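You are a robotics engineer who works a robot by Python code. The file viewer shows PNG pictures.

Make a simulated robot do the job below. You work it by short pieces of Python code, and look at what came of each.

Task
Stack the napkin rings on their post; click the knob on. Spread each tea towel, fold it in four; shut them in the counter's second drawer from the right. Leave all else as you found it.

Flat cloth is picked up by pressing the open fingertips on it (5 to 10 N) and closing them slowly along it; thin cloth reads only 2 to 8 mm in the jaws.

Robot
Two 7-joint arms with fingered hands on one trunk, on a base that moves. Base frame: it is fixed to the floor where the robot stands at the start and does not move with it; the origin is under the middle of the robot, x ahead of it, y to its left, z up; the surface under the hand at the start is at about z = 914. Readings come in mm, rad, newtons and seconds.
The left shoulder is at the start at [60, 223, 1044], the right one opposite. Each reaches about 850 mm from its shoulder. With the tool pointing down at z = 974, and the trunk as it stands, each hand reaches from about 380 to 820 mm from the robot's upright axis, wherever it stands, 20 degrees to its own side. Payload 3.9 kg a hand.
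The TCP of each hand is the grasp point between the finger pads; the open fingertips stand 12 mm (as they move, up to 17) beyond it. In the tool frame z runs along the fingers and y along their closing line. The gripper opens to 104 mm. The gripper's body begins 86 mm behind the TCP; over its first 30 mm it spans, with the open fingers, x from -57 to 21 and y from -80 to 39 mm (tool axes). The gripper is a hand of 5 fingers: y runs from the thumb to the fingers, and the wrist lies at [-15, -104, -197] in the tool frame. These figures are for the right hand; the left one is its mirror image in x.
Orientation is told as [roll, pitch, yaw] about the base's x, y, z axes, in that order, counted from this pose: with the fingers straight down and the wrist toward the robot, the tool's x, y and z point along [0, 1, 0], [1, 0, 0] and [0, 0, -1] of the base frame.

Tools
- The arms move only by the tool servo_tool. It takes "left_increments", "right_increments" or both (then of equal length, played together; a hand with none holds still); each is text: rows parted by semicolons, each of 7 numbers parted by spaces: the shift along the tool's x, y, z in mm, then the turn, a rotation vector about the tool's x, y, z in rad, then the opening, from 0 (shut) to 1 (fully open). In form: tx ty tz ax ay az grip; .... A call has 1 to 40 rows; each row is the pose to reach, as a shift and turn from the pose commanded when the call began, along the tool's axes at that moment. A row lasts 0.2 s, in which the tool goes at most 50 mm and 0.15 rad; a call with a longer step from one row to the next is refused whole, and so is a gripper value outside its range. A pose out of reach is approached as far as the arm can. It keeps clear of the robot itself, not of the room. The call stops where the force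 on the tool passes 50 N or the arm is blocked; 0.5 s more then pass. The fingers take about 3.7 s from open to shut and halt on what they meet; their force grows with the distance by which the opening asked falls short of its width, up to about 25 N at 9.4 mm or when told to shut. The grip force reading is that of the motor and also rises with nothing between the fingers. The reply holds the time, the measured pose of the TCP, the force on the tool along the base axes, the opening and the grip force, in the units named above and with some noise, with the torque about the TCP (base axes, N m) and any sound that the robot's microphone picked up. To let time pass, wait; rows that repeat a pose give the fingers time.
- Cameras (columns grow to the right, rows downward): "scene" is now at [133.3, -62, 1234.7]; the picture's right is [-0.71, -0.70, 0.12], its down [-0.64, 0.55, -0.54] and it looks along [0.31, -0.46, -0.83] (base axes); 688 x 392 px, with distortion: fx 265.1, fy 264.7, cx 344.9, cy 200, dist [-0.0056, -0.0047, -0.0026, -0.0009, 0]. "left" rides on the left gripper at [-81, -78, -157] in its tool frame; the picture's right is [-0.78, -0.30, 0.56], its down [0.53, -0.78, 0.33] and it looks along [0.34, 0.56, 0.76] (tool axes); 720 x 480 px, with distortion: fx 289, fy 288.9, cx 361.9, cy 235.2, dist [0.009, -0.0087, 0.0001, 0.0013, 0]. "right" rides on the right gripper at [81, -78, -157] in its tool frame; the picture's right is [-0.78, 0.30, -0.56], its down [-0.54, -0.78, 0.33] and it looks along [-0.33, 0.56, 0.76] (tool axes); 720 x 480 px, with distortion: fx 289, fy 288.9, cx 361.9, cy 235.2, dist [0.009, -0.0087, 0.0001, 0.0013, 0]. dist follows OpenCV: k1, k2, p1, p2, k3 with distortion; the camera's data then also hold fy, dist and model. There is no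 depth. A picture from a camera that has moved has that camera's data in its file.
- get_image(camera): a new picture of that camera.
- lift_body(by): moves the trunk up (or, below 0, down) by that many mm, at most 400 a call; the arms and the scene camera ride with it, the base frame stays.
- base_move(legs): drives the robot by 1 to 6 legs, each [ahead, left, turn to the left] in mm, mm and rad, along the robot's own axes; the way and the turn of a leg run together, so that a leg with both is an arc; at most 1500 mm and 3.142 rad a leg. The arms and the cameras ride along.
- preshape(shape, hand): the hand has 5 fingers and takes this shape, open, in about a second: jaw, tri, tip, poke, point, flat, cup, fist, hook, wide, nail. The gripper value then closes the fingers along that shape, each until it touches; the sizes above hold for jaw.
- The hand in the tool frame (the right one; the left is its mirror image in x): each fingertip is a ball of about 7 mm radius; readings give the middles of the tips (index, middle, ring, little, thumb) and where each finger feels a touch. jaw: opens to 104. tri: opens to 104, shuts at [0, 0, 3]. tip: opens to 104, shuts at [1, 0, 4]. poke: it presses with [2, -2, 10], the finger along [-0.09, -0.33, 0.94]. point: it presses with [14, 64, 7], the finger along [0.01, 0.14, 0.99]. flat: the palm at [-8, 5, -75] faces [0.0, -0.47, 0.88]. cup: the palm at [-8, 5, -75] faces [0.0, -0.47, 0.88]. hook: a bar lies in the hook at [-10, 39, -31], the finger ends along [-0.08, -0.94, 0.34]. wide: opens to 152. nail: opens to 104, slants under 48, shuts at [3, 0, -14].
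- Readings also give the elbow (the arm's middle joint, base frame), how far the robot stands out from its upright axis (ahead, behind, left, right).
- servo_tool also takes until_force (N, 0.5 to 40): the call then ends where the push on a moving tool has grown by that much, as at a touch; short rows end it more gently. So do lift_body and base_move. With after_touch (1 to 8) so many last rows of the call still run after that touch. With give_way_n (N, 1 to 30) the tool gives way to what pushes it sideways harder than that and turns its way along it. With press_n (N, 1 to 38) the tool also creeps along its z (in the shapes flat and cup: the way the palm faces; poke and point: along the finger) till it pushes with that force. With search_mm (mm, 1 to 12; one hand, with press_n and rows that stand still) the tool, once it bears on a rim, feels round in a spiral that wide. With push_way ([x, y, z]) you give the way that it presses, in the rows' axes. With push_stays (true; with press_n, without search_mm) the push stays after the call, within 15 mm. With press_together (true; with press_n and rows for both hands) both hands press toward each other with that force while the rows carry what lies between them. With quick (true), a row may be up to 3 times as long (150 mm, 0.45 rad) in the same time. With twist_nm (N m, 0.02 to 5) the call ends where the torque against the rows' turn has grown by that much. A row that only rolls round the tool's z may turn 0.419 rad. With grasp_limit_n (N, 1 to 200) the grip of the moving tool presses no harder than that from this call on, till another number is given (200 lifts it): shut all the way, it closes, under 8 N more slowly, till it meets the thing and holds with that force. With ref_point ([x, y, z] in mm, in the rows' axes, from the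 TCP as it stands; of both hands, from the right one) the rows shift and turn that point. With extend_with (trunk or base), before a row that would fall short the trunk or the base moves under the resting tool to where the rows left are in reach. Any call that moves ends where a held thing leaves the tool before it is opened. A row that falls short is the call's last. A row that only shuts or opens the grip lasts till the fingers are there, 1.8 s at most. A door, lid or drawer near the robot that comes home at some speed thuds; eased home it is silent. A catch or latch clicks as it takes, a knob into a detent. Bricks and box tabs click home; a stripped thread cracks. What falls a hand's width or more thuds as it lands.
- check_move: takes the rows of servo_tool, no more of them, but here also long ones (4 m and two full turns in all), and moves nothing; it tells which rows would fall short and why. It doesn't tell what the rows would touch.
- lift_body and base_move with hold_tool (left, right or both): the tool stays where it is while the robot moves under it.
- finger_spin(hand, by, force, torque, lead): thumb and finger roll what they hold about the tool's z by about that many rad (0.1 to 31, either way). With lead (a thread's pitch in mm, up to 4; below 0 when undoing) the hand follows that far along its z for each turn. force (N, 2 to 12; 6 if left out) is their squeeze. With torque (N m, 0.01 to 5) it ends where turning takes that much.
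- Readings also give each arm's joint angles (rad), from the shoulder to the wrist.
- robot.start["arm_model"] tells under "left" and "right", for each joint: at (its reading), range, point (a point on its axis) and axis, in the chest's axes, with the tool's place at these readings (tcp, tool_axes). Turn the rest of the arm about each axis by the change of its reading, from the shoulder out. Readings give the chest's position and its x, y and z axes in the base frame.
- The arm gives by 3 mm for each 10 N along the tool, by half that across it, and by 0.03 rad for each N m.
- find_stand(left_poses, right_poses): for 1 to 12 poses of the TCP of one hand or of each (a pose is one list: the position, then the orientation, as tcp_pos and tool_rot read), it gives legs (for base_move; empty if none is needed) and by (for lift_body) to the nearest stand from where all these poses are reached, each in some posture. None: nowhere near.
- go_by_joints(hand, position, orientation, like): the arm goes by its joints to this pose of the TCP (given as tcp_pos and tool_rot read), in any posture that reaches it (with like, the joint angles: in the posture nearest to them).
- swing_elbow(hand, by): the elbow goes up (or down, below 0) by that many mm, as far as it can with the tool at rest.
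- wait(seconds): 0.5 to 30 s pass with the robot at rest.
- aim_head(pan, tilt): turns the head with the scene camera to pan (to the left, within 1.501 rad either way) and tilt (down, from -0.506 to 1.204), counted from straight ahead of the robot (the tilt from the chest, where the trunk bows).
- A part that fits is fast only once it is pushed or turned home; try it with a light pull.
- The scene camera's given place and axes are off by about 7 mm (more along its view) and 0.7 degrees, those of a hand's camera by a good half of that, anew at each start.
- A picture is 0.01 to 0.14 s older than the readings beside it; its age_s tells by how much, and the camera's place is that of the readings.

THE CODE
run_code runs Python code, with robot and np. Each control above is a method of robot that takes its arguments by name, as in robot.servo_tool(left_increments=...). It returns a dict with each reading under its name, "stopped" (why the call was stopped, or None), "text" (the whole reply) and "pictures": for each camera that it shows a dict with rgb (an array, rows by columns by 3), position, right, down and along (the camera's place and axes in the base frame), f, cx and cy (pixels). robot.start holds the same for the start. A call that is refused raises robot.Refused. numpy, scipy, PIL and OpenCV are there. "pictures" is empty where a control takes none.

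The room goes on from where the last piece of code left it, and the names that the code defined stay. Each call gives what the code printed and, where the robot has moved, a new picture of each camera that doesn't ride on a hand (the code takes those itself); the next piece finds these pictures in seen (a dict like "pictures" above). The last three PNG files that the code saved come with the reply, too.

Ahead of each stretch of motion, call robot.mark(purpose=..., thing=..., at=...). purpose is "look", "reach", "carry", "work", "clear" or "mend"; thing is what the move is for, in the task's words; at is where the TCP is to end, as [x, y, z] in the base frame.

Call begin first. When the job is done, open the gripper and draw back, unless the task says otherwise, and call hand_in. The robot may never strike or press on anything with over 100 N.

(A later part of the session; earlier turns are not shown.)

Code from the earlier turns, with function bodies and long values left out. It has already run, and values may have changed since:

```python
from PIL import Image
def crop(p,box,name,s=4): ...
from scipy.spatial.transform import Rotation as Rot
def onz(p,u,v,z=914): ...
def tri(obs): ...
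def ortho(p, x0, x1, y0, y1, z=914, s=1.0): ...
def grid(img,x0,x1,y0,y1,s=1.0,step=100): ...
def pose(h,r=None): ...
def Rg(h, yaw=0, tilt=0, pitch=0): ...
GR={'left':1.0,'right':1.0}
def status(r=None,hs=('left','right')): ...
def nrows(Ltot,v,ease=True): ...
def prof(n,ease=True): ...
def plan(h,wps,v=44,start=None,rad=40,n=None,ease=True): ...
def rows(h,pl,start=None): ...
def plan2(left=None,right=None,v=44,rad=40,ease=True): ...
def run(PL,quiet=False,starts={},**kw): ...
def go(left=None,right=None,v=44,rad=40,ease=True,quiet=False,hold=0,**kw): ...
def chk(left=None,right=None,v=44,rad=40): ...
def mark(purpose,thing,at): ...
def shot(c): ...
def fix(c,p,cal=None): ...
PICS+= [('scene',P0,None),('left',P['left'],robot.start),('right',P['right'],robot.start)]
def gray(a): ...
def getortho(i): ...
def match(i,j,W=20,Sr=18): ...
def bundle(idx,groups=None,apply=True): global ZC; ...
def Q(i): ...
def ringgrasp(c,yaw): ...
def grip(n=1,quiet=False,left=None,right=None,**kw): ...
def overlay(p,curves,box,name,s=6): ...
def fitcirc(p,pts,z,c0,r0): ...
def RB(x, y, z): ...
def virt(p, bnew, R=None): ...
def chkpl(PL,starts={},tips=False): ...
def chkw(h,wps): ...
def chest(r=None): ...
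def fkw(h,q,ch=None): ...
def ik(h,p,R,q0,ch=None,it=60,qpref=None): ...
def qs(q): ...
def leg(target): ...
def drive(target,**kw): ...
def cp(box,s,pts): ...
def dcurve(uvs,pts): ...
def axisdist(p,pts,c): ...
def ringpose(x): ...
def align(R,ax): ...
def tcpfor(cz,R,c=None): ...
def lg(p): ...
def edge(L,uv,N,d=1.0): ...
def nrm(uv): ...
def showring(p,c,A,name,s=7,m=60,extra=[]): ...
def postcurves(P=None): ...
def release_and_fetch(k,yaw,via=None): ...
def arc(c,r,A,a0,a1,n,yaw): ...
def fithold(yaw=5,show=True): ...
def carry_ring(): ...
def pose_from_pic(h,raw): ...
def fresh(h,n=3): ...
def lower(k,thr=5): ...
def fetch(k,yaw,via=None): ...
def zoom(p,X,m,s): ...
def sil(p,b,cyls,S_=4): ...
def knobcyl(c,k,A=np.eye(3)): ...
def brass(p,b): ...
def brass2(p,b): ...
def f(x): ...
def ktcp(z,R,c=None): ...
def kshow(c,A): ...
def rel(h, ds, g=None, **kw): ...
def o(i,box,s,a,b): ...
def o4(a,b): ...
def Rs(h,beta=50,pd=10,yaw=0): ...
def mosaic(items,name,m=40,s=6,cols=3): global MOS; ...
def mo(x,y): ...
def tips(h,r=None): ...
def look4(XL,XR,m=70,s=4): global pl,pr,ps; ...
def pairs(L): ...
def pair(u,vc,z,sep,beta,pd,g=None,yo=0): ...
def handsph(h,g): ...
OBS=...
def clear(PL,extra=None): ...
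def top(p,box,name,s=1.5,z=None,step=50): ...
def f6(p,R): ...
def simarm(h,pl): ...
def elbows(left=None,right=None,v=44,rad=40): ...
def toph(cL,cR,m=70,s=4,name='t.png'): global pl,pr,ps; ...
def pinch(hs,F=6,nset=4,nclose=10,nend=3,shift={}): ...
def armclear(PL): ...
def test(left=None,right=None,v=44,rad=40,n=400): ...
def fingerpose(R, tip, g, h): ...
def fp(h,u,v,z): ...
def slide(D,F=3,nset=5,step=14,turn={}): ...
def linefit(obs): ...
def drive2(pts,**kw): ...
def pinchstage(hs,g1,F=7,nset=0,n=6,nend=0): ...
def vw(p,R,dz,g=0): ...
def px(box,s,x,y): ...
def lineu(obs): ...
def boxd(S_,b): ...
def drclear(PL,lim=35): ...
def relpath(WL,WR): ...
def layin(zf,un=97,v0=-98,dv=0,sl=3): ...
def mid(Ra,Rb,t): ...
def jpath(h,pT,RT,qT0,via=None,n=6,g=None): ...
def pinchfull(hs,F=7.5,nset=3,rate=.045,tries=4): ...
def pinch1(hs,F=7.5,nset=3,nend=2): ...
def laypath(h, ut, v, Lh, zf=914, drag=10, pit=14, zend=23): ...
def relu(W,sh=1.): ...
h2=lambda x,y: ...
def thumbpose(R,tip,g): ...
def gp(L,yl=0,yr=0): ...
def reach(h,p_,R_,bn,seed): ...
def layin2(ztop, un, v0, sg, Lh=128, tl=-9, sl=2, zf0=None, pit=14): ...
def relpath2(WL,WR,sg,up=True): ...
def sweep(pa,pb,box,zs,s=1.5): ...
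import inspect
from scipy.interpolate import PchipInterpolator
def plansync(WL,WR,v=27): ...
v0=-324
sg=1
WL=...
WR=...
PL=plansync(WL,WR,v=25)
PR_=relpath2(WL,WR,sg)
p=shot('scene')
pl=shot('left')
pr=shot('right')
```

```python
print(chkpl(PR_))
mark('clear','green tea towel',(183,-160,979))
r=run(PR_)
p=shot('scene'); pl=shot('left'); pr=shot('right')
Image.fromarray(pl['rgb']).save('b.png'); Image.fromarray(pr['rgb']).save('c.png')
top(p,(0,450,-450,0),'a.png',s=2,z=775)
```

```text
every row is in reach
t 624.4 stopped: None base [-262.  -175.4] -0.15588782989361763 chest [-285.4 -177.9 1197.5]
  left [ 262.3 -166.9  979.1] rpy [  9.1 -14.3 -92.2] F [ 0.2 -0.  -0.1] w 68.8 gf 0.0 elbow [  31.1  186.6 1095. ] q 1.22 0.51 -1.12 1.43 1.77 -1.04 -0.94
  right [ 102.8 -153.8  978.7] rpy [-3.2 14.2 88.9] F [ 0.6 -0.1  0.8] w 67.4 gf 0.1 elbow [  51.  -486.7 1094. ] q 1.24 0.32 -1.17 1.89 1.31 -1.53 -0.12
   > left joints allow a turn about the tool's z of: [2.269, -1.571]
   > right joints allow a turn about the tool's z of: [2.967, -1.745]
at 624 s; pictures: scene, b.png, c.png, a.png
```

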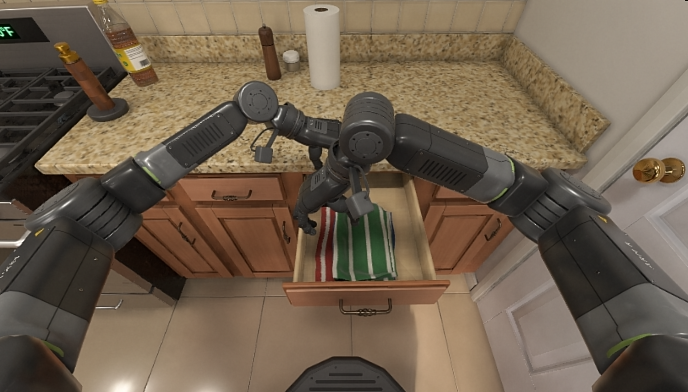

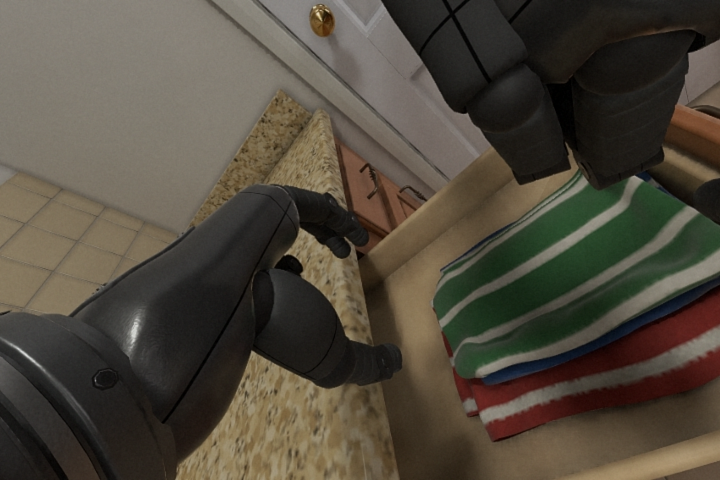

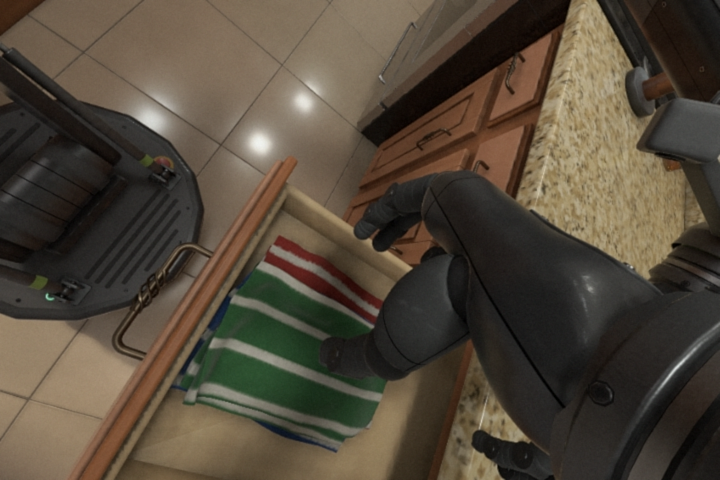

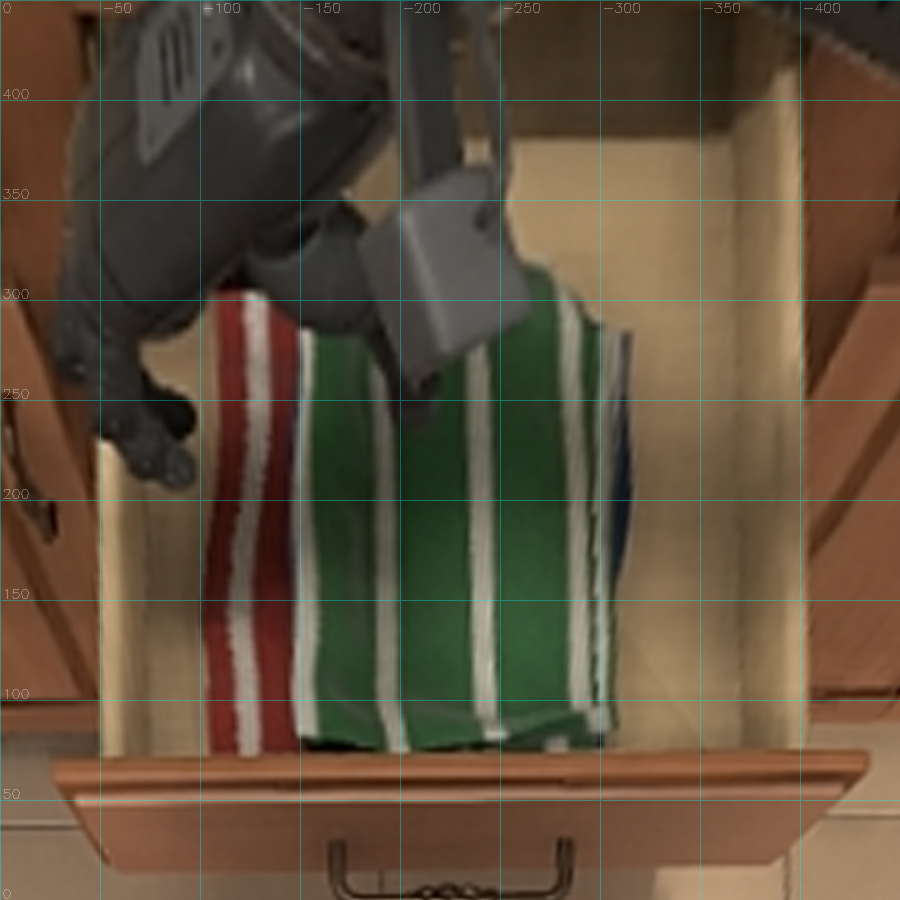

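```python
crop(pl,(410,150,720,460),'b.png',s=3)
crop(pr,(150,220,410,470),'c.png',s=4)
crop(p,(300,190,420,295),'a.png',s=8)
```

```text
at 624 s; pictures: b.png, c.png, a.png
```

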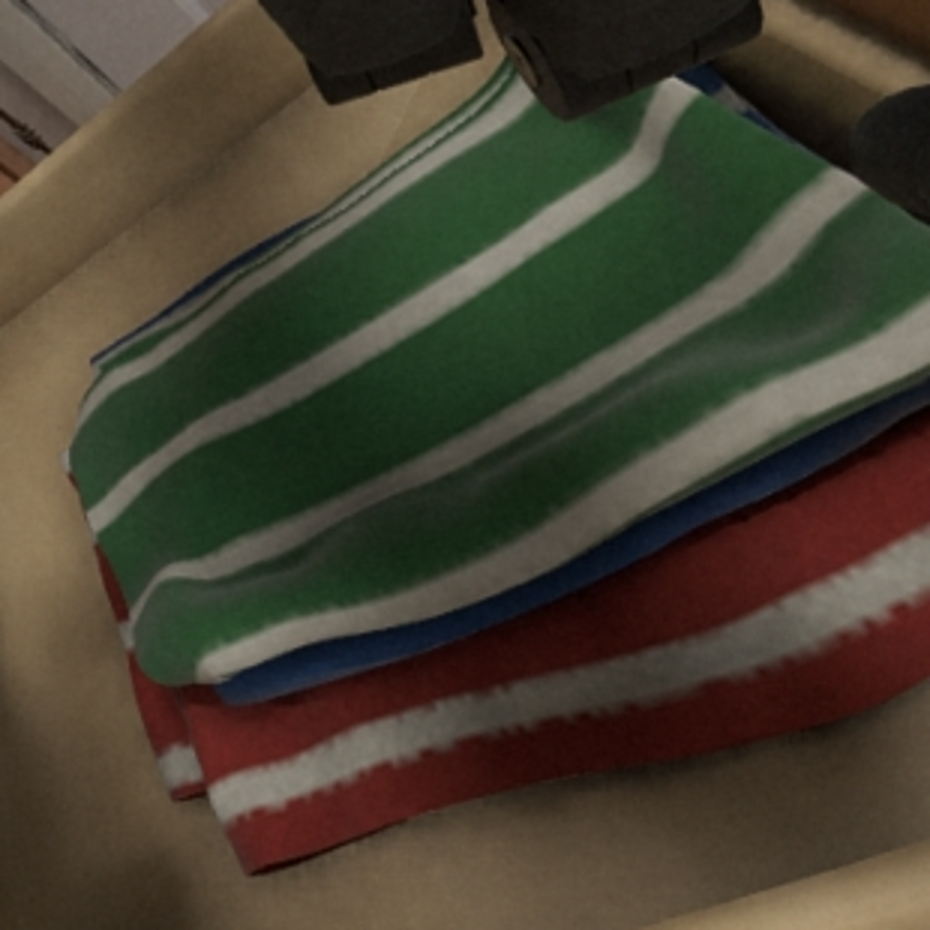

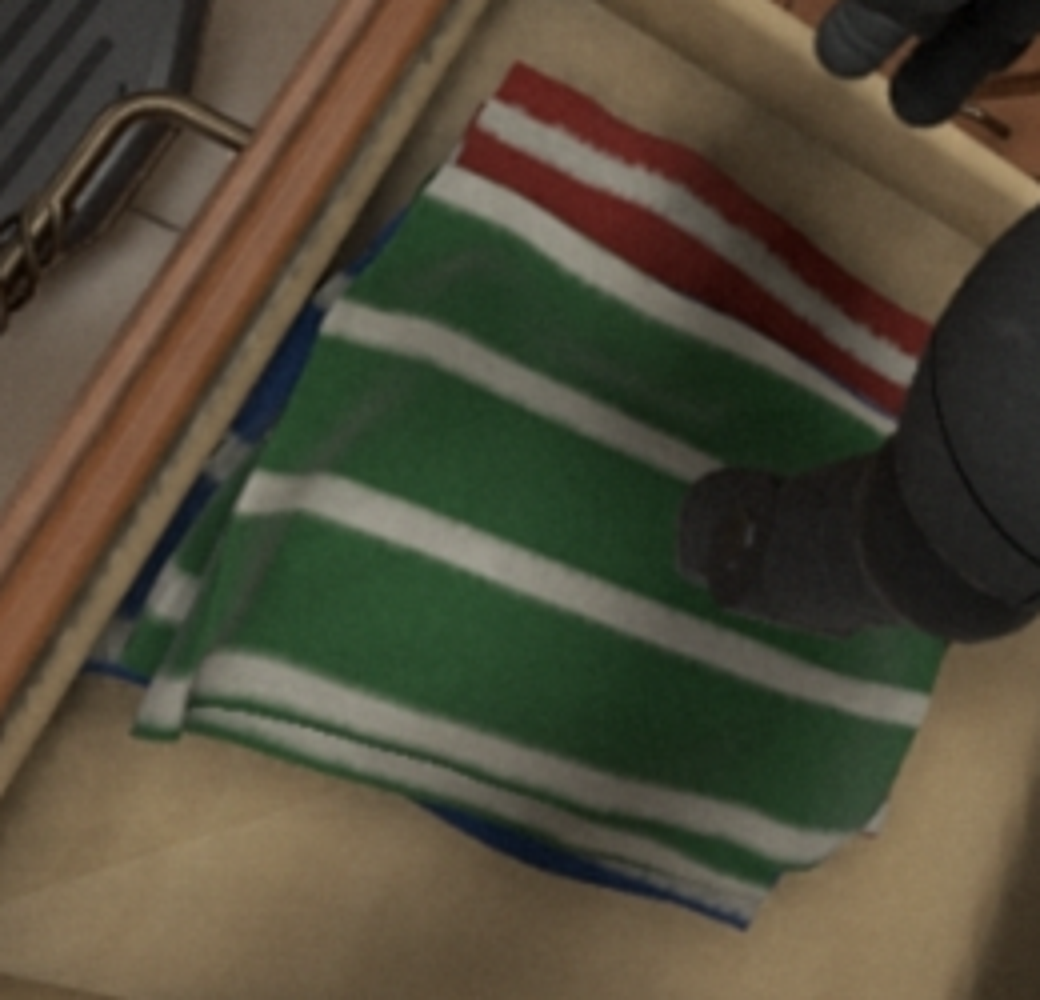

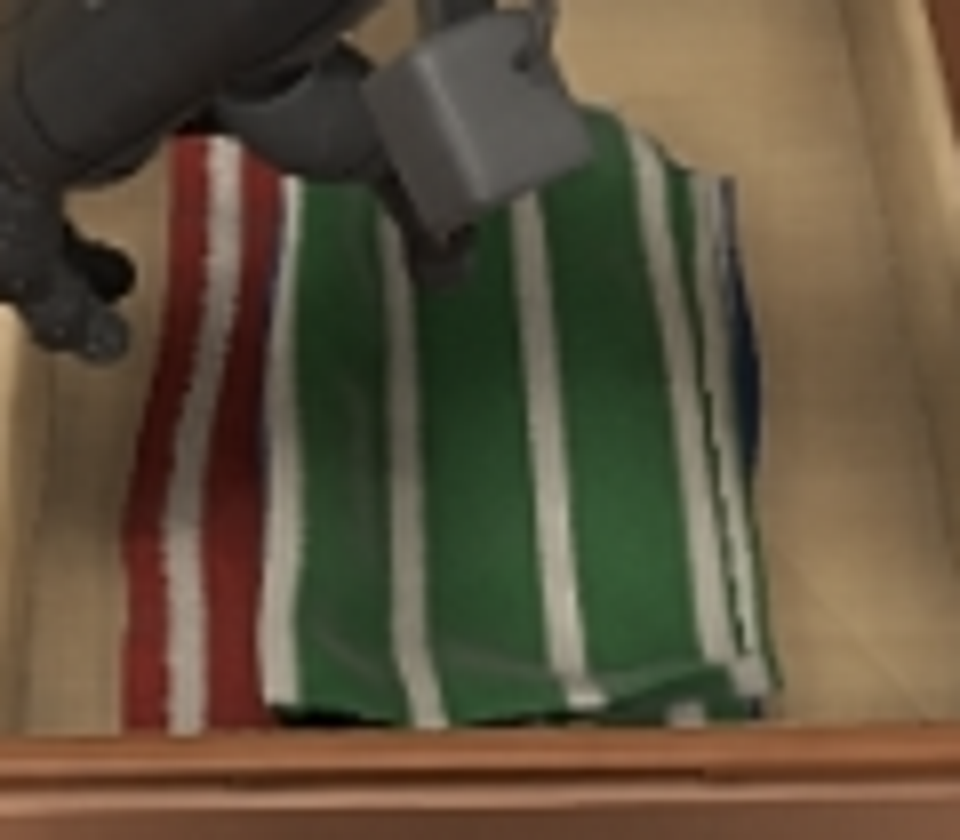

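```python
print(tri([(p,335.4,277.9),(pr,260,264.5)]))
print(tri([(p,353.5,280.3),(pr,232,298.8),(pl,692.7,210)]))
print(tri([(p,373.1,277.5),(pr,211.3,343.3),(pl,636.7,179.3)]))
print(tri([(pl,410+92/3,150+520/3),(pr,150+920/4,220+710/4)]))
# drawer front panel top corners & wall top
print(tri([(p,283,283.5),(pr,293,158)]), tri([(p,297.5,281),(pr,290,186)]))
```

```text
(array([  71.9, -154.2,  797.7]), [2.0, 2.0])
(array([  67.9, -198.3,  789. ]), [1.3, 0.6, 0.8])
(array([  72.9, -245.5,  793.6]), [1.0, 0.2, 0.9])
(array([ 316.6, -231.5,  777.2]), [0.0, 0.0])
(array([ 35.1, -47.2, 854.9]), [0.2, 0.2]) (array([ 47.4, -72.8, 843. ]), [3.0, 3.0])
at 624 s; pictures: none, as the robot has not moved
```

```python
WRa=[((45,-290,945),Rg('right',62,0,40),.5),((-14,-325,882),Rg('right',28,0,62),.33),((-16,-335,812),Rg('right',14,0,67),.3),((2,-335,800),Rg('right',12,0,68),.3)]
WLa=[((230,-60,1005),Rg('left',-75,0,-3),.8),((170,50,1010),Rg('left',-50,0,8),1)]
PA=plan2(WLa,WRa,v=40,rad=25)
print(len(PA['right']),chkpl(PA),drclear(PA),armclear(PA))
us=2+np.cumsum([6,8,14,22,30,34,34,34,32,28,24,19,14,10,7,5,3.5,2.5,2]); print(us)
def pushpose(u): return (np.array([u,np.interp(u,[0,60,200,350],[-335,-335,-330,-328]),np.interp(u,[0,60,350],[800,798,795])]),Rg('right',np.interp(u,[0,60,200,320],[12,10,8,6]),0,68),.3)
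PB={'right':[pushpose(u) for u in us]}
PP={'right':PA['right']+PB['right'],'left':PA['left']+[PA['left'][-1]]*len(us)}
print(len(PP['right']),chkpl(PP),armclear(PP))
for a in PA['right']: print(np.round(a[0]),round(a[2],2))
E=simarm('right',PP['right']); print(np.round(E[::3],2))
```

```text
19 every row is in reach {'r:dF': 22, 'r:dP': 2} {'rarm:rwall': 32}
[  8.   16.   30.   52.   82.  116.  150.  184.  216.  244.  268.  287.  301.  311.  318.  323.  326.5 329.  331. ]
38 every row is in reach {'rarm:rwall': 32}
[  99. -162.  977.] 0.65
[  93. -178.  973.] 0.63
[  86. -193.  969.] 0.61
[  80. -208.  965.] 0.6
[  73. -223.  961.] 0.58
[  67. -239.  958.] 0.56
[  60. -254.  954.] 0.54
[  54. -269.  950.] 0.52
[  47. -284.  946.] 0.51
[  38. -294.  938.] 0.48
[  29. -300.  928.] 0.45
[  19. -306.  917.] 0.42
[   9. -311.  907.] 0.4
[  -1. -317.  896.] 0.37
[ -10. -323.  885.] 0.34
[ -15. -328.  861.] 0.32
[ -16. -333.  829.] 0.31
[  -9. -335.  808.] 0.3
[   2. -335.  800.] 0.3
[[  41.4 -505.8 1084.8    1.2    0.4   -1.1    2.     1.3   -1.5   -0.1]
 [ -41.4 -604.8 1047.     0.9    0.7   -1.     2.2    1.2   -1.1   -0.1]
 [-156.2 -682.2 1059.8    0.5    1.1   -0.8    2.4    1.2   -0.6   -0.2]
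 [-264.8 -697.7 1063.4   -0.2    1.2   -0.4    2.4    2.    -0.2   -1.2]
 [-436.4 -552.3  977.2   -0.8    0.5    0.     2.3    2.1   -0.4   -1.8]
 [-486.8 -378.4  973.5   -0.8   -0.1    0.2    2.1    2.3   -0.8   -2.3]
 [-446.5 -313.4  950.6   -0.7   -0.3    0.2    1.8    2.4   -1.    -2.6]
 [-428.8 -312.5  937.7   -0.7   -0.3    0.2    1.8    2.4   -0.9   -2.6]
 [-366.6 -315.   903.2   -0.4   -0.3    0.2    1.7    2.4   -0.8   -2.5]
 [-279.9 -318.9  880.7   -0.1   -0.3    0.2    1.5    2.4   -0.7   -2.6]
 [-210.9 -320.9  880.7    0.1   -0.3    0.3    1.3    2.4   -0.6   -2.6]
 [-178.8 -322.4  885.8    0.2   -0.3    0.3    1.2    2.4   -0.7   -2.7]
 [-167.  -323.9  888.2    0.2   -0.2    0.3    1.1    2.4   -0.7   -2.7]]
at 624 s; pictures: scene
```

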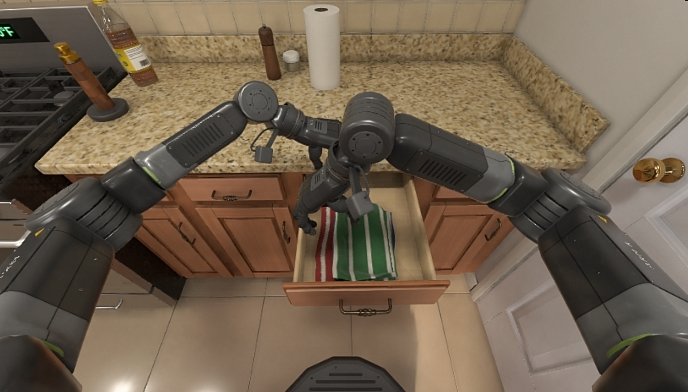

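```python
mark('reach','second drawer from the right',(2,-335,800))
r=run(PA)
mark('work','second drawer from the right',(346,-328,795))
p=shot('scene'); pr=shot('right')
Image.fromarray(pr['rgb']).save('c.png')
print(tips('right'))
```

```text
t 629.6 stopped: None base [-262.  -175.4] -0.15588782989361763 chest [-289.1 -176.8 1197.2]
  left [ 169.9   49.4 1009.4] rpy [  0.4  -8.2 -50.3] F [ 0.5 -0.2  0. ] w 101.0 gf 0.0 elbow [-133.5  350.5 1160. ] q 1.20 1.26 -1.13 2.05 1.59 -0.90 -0.15
  right [   2.5 -334.1  799.4] rpy [ -0.5 -68.2  12.4] F [-0.4 -2.1  0.1] w 30.4 gf 0.1 elbow [-458.4 -367.   947. ] q -0.74 -0.11 0.08 1.80 2.68 -0.86 -2.77
   > left joints allow a turn about the tool's z of: [3.142, -2.793]
   > right joints allow a turn about the tool's z of: [0.175, -4.014]
[[  13.1 -323.9  818.6]
 [  16.6 -340.4  819.9]
 [ -44.9 -369.5  813.1]
 [ -48.9 -382.7  814.7]
 [  -3.9 -334.6  775.4]]
at 630 s; pictures: scene, c.png
```

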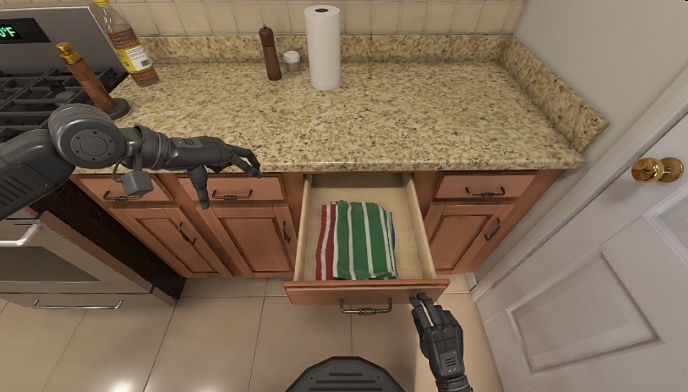

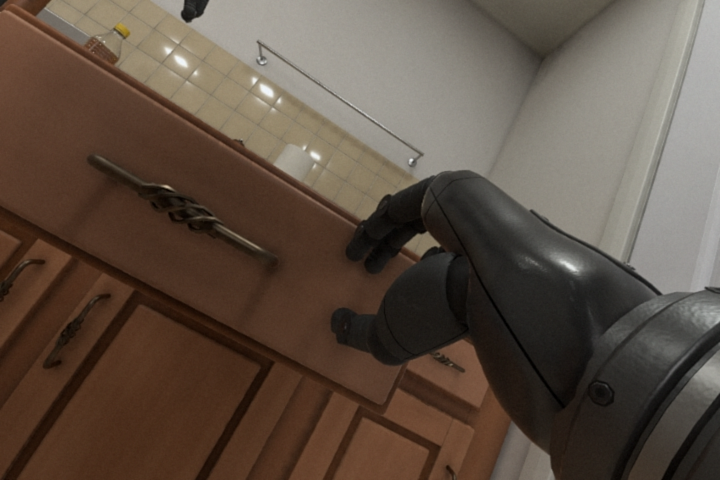

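```python
top(p,(0,450,-450,0),'a.png',s=2,z=778)
us=2+np.cumsum([5,8,14,22,30,34,34,34,32,28,24,19,14,10,7,5,3.5,2.5,2])
PB={'right':[pushpose(u) for u in us]}
print(chkpl(PB))
r=run(PB)
p2=shot('scene'); pr=shot('right')
Image.fromarray(pr['rgb']).save('c.png')
print(tips('right'))
```

```text
every row is in reach
t 634.3 stopped: None base [-262.  -175.4] -0.15588782989361763 chest [-287.  -176.7 1197.2]
  right [ 330.9 -327.9  794.4] rpy [  0.7 -67.9   5.7] F [-0.3 -2.   0.1] w 31.2 gf 0.1 elbow [-172.2 -371.5  879. ] q 0.20 -0.10 0.04 1.10 2.85 -0.56 -2.95
   > right joints allow a turn about the tool's z of: [0.0, -1.92]
   > heard: thud
[[ 342.5 -319.   813.6]
 [ 344.  -334.2  813.9]
 [ 280.3 -358.7  808.2]
 [ 275.  -371.4  809.7]
 [ 324.3 -327.6  770.5]]
at 634 s; pictures: scene, a.png, c.png
```

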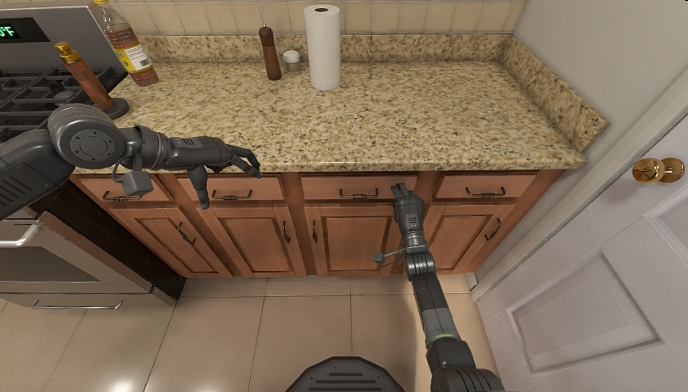

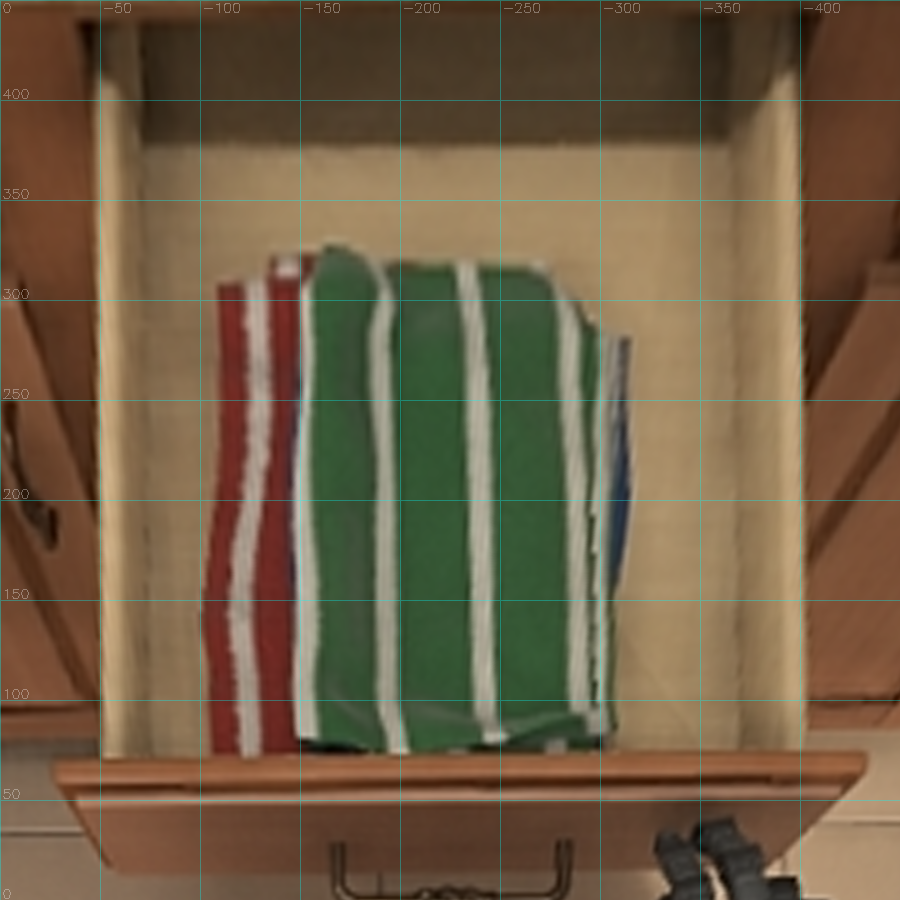

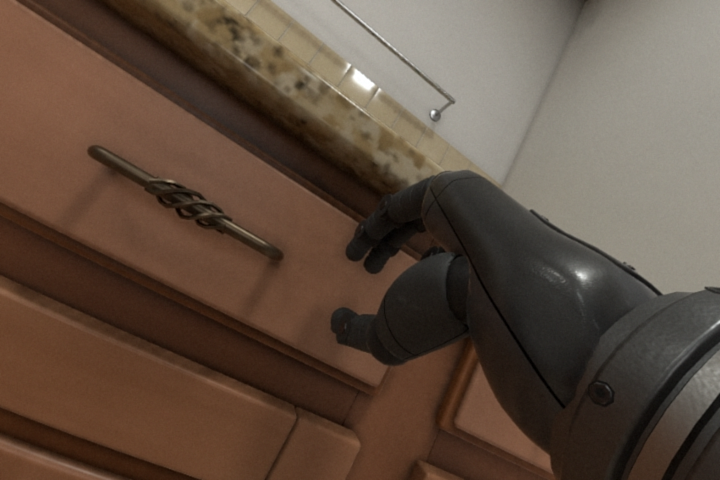

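```python
crop(p2,(290,160,540,220),'a.png',s=5)
pl=shot('left'); Image.fromarray(pl['rgb']).save('b.png')
crop(pr,(60,110,480,440),'c.png',s=2)
```

```text
at 634 s; pictures: a.png, b.png, c.png
```

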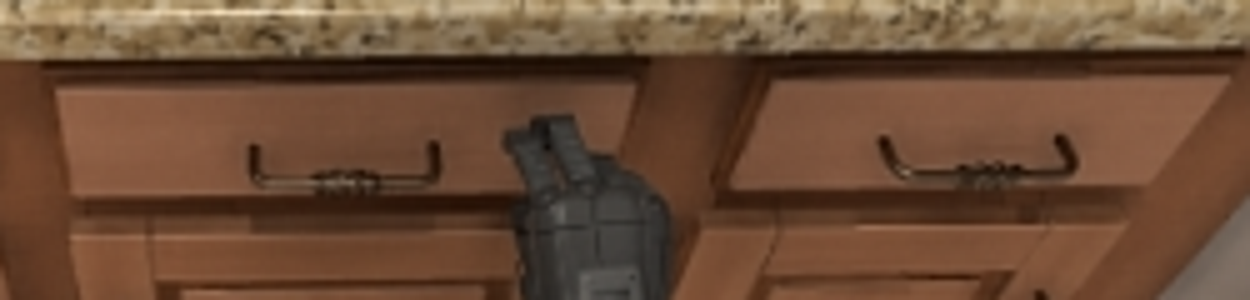

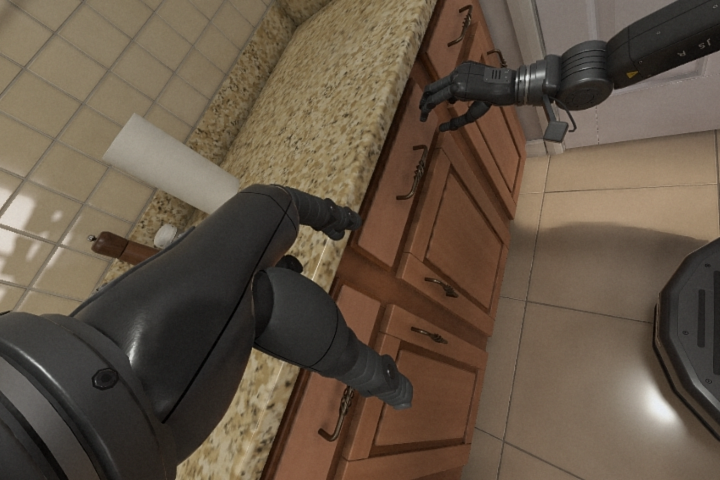

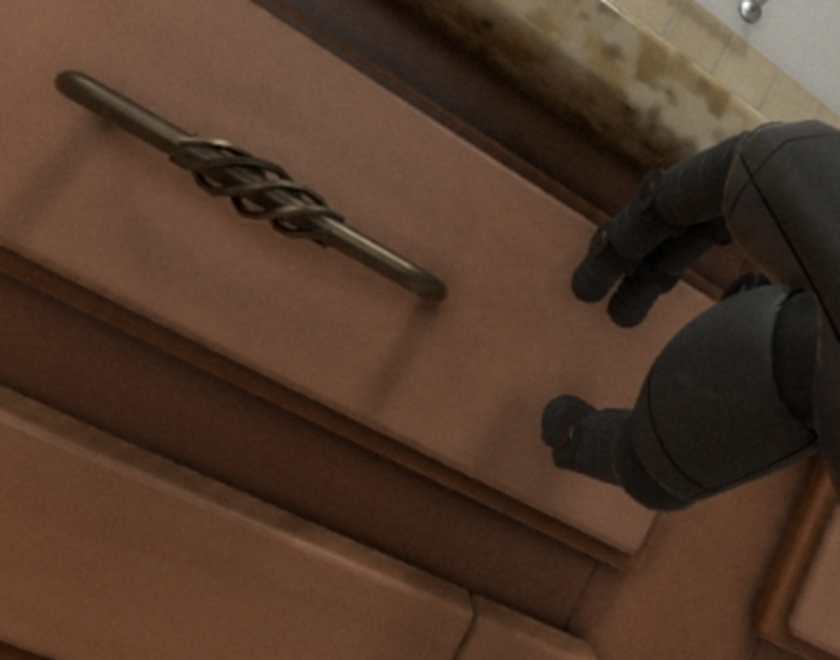

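```python
top(p2,(300,460,-820,340),'a.png',s=1.2,z=785.5,step=1000)
im=ortho(p2,300,460,-820,340,z=785.5,s=3).astype(float).mean(2)
def prof_u(v0,v1):
    a=im[:,int((340-v1)*3):int((340-v0)*3)].mean(1); return a
import scipy.ndimage as ndi
for nm,(a_,b_) in {'D1':(-560,-490),'D1b':(-760,-700),'D2':(-140,-85),'D3':(30,70)}.items():
    a=ndi.gaussian_filter1d(prof_u(a_,b_),2); g=np.gradient(a)
    from scipy.signal import find_peaks
    pk,_=find_peaks(np.abs(g),height=.5); print(nm,[(round(460-i/3,1),round(g[i],1)) for i in pk])
for nm,(x,y) in {'D2 l':(255,148),'D2 r':(434,145),'D1 l':(884,138),'D1 r':(1060,137)}.items(): print(nm,onz(p2,290+x/5,160+y/5,785.5))
```

```text
D1 [(np.float64(459.0), np.float64(-0.6)), (np.float64(455.3), np.float64(1.1)), (np.float64(448.0), np.float64(-4.2)), (np.float64(440.0), np.float64(1.4)), (np.float64(423.7), np.float64(2.2)), (np.float64(421.0), np.float64(2.0)), (np.float64(337.0), np.float64(0.7)), (np.float64(329.7), np.float64(-3.2)), (np.float64(313.7), np.float64(1.5)), (np.float64(306.0), np.float64(-0.8)), (np.float64(301.7), np.float64(3.7))]
D1b [(np.float64(450.3), np.float64(-4.2)), (np.float64(439.3), np.float64(1.7)), (np.float64(434.3), np.float64(-0.5)), (np.float64(424.0), np.float64(3.0))]
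D2 [(np.float64(452.0), np.float64(0.8)), (np.float64(442.7), np.float64(-4.9)), (np.float64(436.3), np.float64(2.0)), (np.float64(428.3), np.float64(-1.1)), (np.float64(421.7), np.float64(2.1)), (np.float64(415.7), np.float64(2.4)), (np.float64(409.0), np.float64(-0.7)), (np.float64(330.7), np.float64(1.2)), (np.float64(325.3), np.float64(-4.1)), (np.float64(317.7), np.float64(0.5)), (np.float64(309.3), np.float64(1.8))]
D3 [(np.float64(454.0), np.float64(1.0)), (np.float64(447.7), np.float64(2.1)), (np.float64(441.7), np.float64(-7.1)), (np.float64(432.3), np.float64(2.5)), (np.float64(424.3), np.float64(-1.8)), (np.float64(417.3), np.float64(3.1)), (np.float64(322.7), np.float64(-4.5)), (np.float64(317.7), np.float64(1.1)), (np.float64(306.7), np.float64(0.6))]
D2 l [ 362.  -166.6  785.5]
D2 r [ 364.2 -278.   785.5]
D1 l [ 368.9 -560.5  785.5]
D1 r [ 369.1 -671.7  785.5]
at 634 s; pictures: a.png
```

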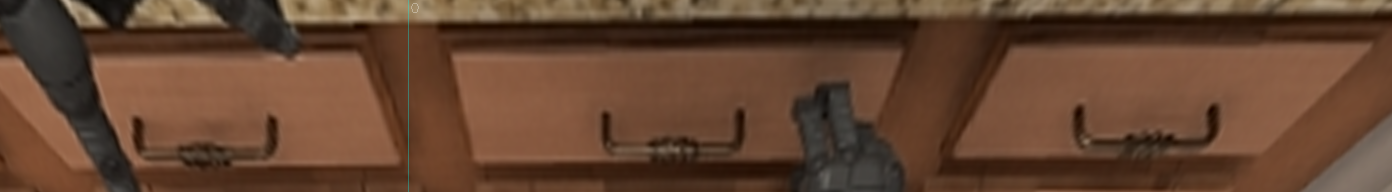

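```python
WRb=[((295,-328,796),Rg('right',7,0,67),.35),((220,-330,815),Rg('right',10,0,63),.75),((160,-332,840),Rg('right',13,0,58),1)]
PC=plan2(None,WRb,v=22,rad=40)
print(len(PC['right']),chkpl(PC),armclear(PC),clear(PC))
t=chkpl(PC)
if 'every row' in t:
    mark('clear','second drawer from the right',(160,-332,840))
    r=run(PC)
    p=shot('scene')
    crop(p,(20,0,200,140),'a.png',s=6)
    crop(p,(200,0,600,290),'b.png',s=3)
```

```text
10 every row is in reach {} {'r:counter': 1}
t 637.6 stopped: None base [-262.  -175.4] -0.15588782989361763 chest [-288.4 -177.  1198. ]
  right [ 160.1 -332.   839.5] rpy [  0.1 -58.   12.8] F [-0.4 -1.9 -0.2] w 97.8 gf 0.1 elbow [-352.5 -428.3  888. ] q -0.36 0.09 -0.09 1.92 2.44 -0.17 -2.38
   > right joints allow a turn about the tool's z of: [0.349, -1.396]
at 638 s; pictures: scene, a.png, b.png
```

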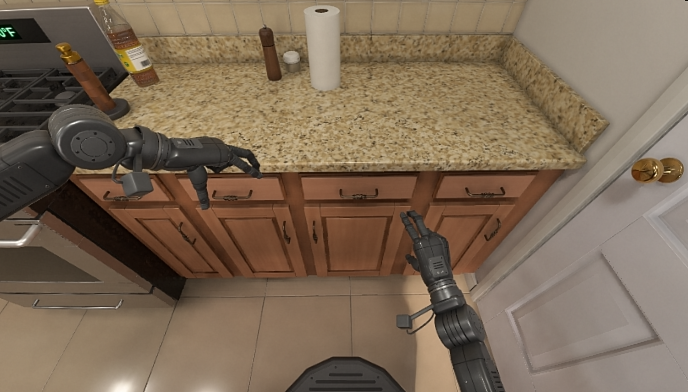

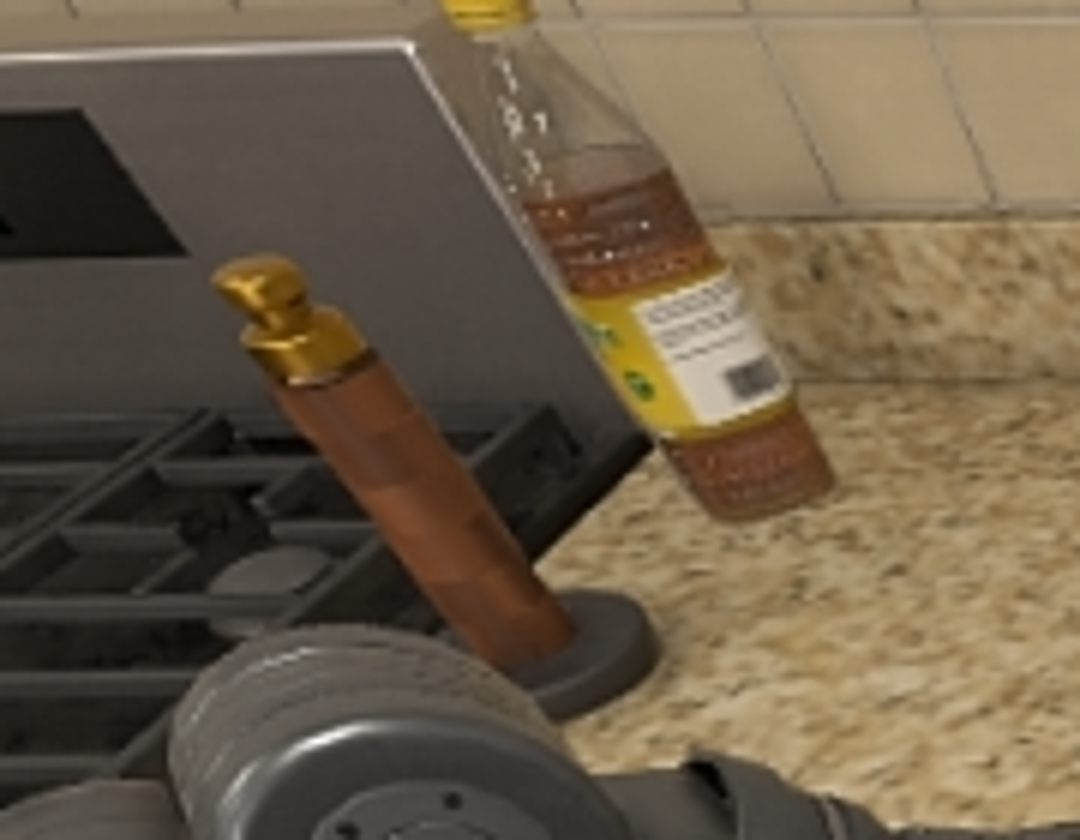

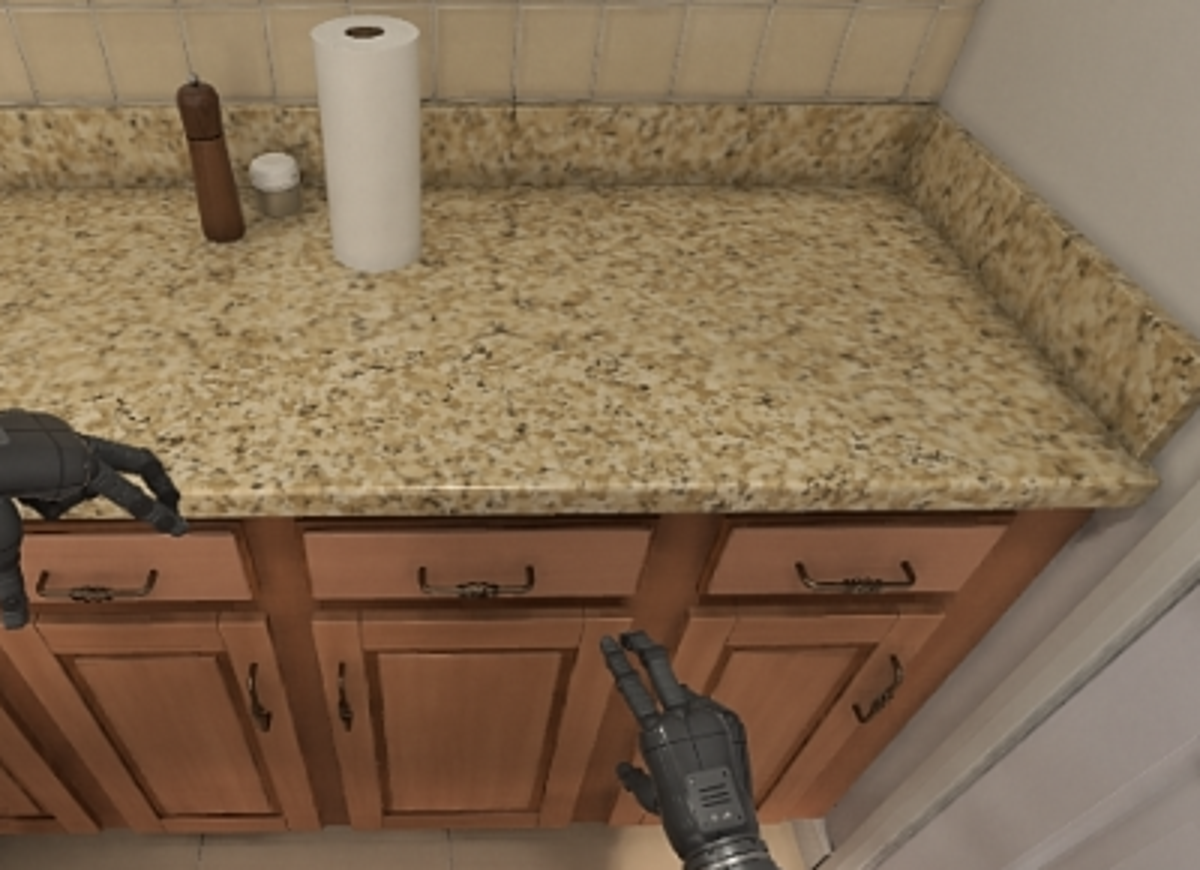

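```python
print(OBS)
for nm,(x,y) in {'mill front':(200+224/3,242/3),'roll front':(200+377/3,273/3),'salt front':(200+281/3,217/3),'bottle front':(20+780/6,515/6)}.items(): print(nm,onz(p,x,y,914))
status()
```

```text
{'mill': (824, 88, 24, 1095), 'roll': (785, -107, 54, 1144), 'salt': (919, 28, 27, 965), 'bottle': (789, 562, 38, 1192), 'post': (592, 591, 25, 1122), 'postbase': (592, 591, 58, 933)}
mill front [800.2  85.4 914. ]
roll front [ 723.5 -110.8  914. ]
salt front [867.7  21.6 914. ]
bottle front [763.3 541.7 914. ]
t 637.6 stopped: None base [-262.  -175.4] -0.15588782989361763 chest [-288.4 -177.  1198. ]
  left [ 170.    49.4 1009.3] rpy [  0.4  -8.2 -50.3] F [-0.  -0.2 -0.2] w 101.0 gf 0.1 elbow [-134.5  350.2 1160. ] q 1.20 1.26 -1.13 2.05 1.59 -0.89 -0.15
  right [ 160.1 -332.   839.5] rpy [  0.1 -58.   12.8] F [-0.4 -1.9 -0.2] w 97.8 gf 0.1 elbow [-352.5 -428.3  888. ] q -0.36 0.09 -0.09 1.92 2.44 -0.17 -2.38
   > right joints allow a turn about the tool's z of: [0.349, -1.396]
at 638 s; pictures: none, as the robot has not moved
```

```python
print(len(PICS))
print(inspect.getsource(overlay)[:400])
cands=[]
for i,(c,q,rr) in enumerate(PICS[:60]):
    if c=='scene': cands.append(i)
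print(cands)
box=(700,1150,-250,250)
ims=[ortho(fix('scene',PICS[i][1]) if False else PICS[i][1],*box,z=914,s=.8) for i in cands[:5]]+[ortho(p,*box,z=914,s=.8)]
ims=[grid(a,*box,s=.8,step=50) for a in ims]
while len(ims)<6: ims.append(ims[-1])
Image.fromarray(np.vstack([np.hstack(ims[:3]),np.hstack(ims[3:6])]).astype(np.uint8)).save('a.png')
```

```text
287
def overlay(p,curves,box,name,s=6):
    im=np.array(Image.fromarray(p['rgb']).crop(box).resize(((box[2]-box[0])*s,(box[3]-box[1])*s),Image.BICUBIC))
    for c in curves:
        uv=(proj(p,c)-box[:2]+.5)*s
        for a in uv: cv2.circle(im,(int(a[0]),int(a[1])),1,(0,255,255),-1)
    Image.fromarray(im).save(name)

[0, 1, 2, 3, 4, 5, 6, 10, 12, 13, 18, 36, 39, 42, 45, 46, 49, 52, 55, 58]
at 638 s; pictures: a.png
```

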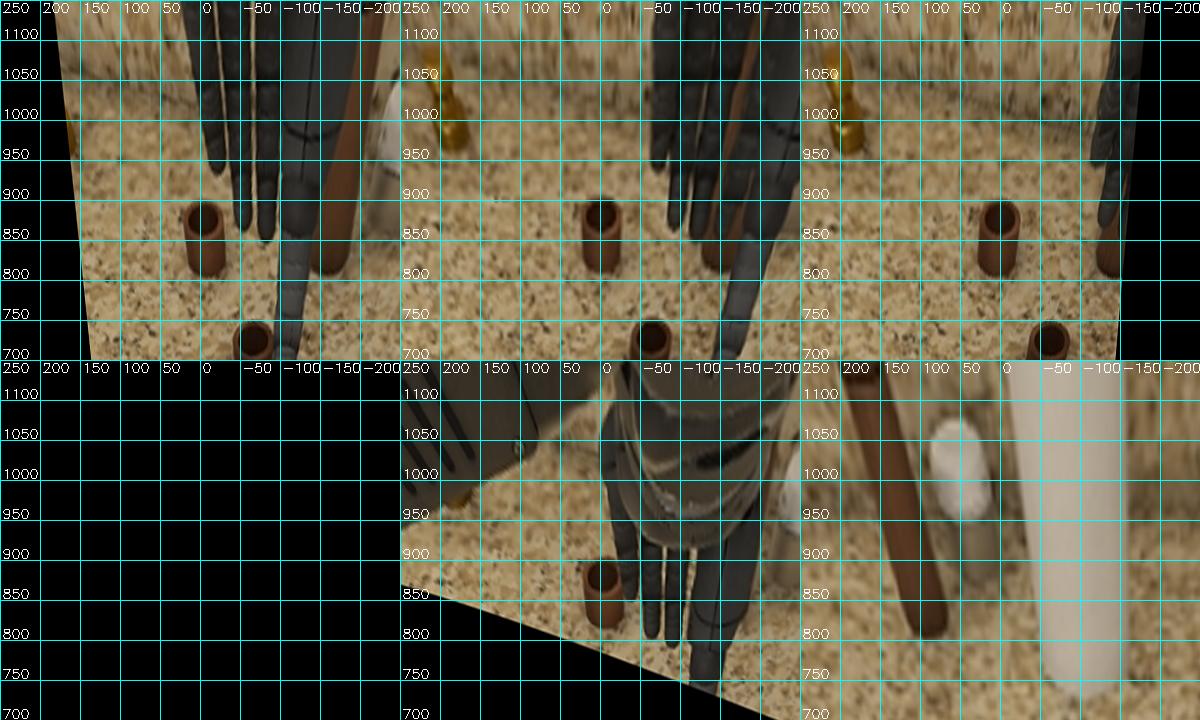

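```python
box=(700,1150,-250,250)
sel=[0,6,10,12,13]
ims=[]
for i in sel:
    try: ims.append(ortho(fix('scene',PICS[i][1]),*box,z=914,s=.8))
    except Exception as e: print(i,e)
ims.append(ortho(p,*box,z=914,s=.8))
ims=[(a.astype(int)*2+grid(a,*box,s=.8,step=50))//3 for a in ims]
while len(ims)<6: ims.append(ims[-1])
Image.fromarray(np.vstack([np.hstack(ims[:3]),np.hstack(ims[3:6])]).astype(np.uint8)).save('a.png')
```

```text
at 638 s; pictures: a.png
```

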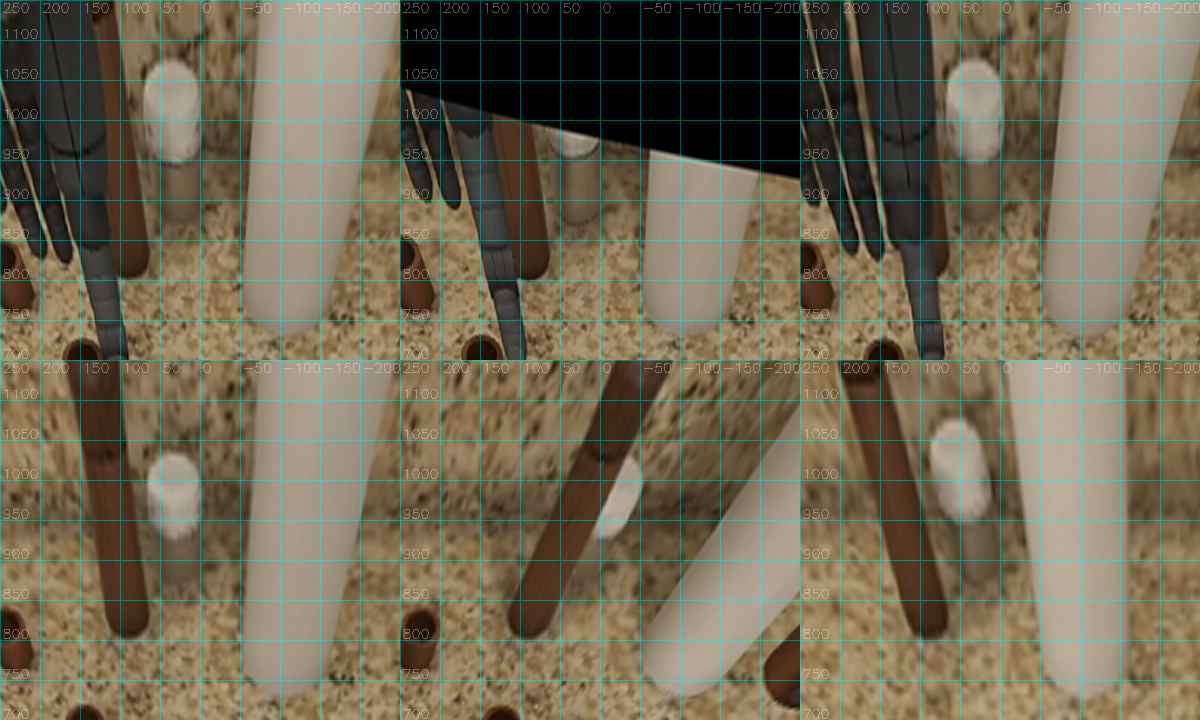

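Request:
hand_in()

```text
Handed in.
```

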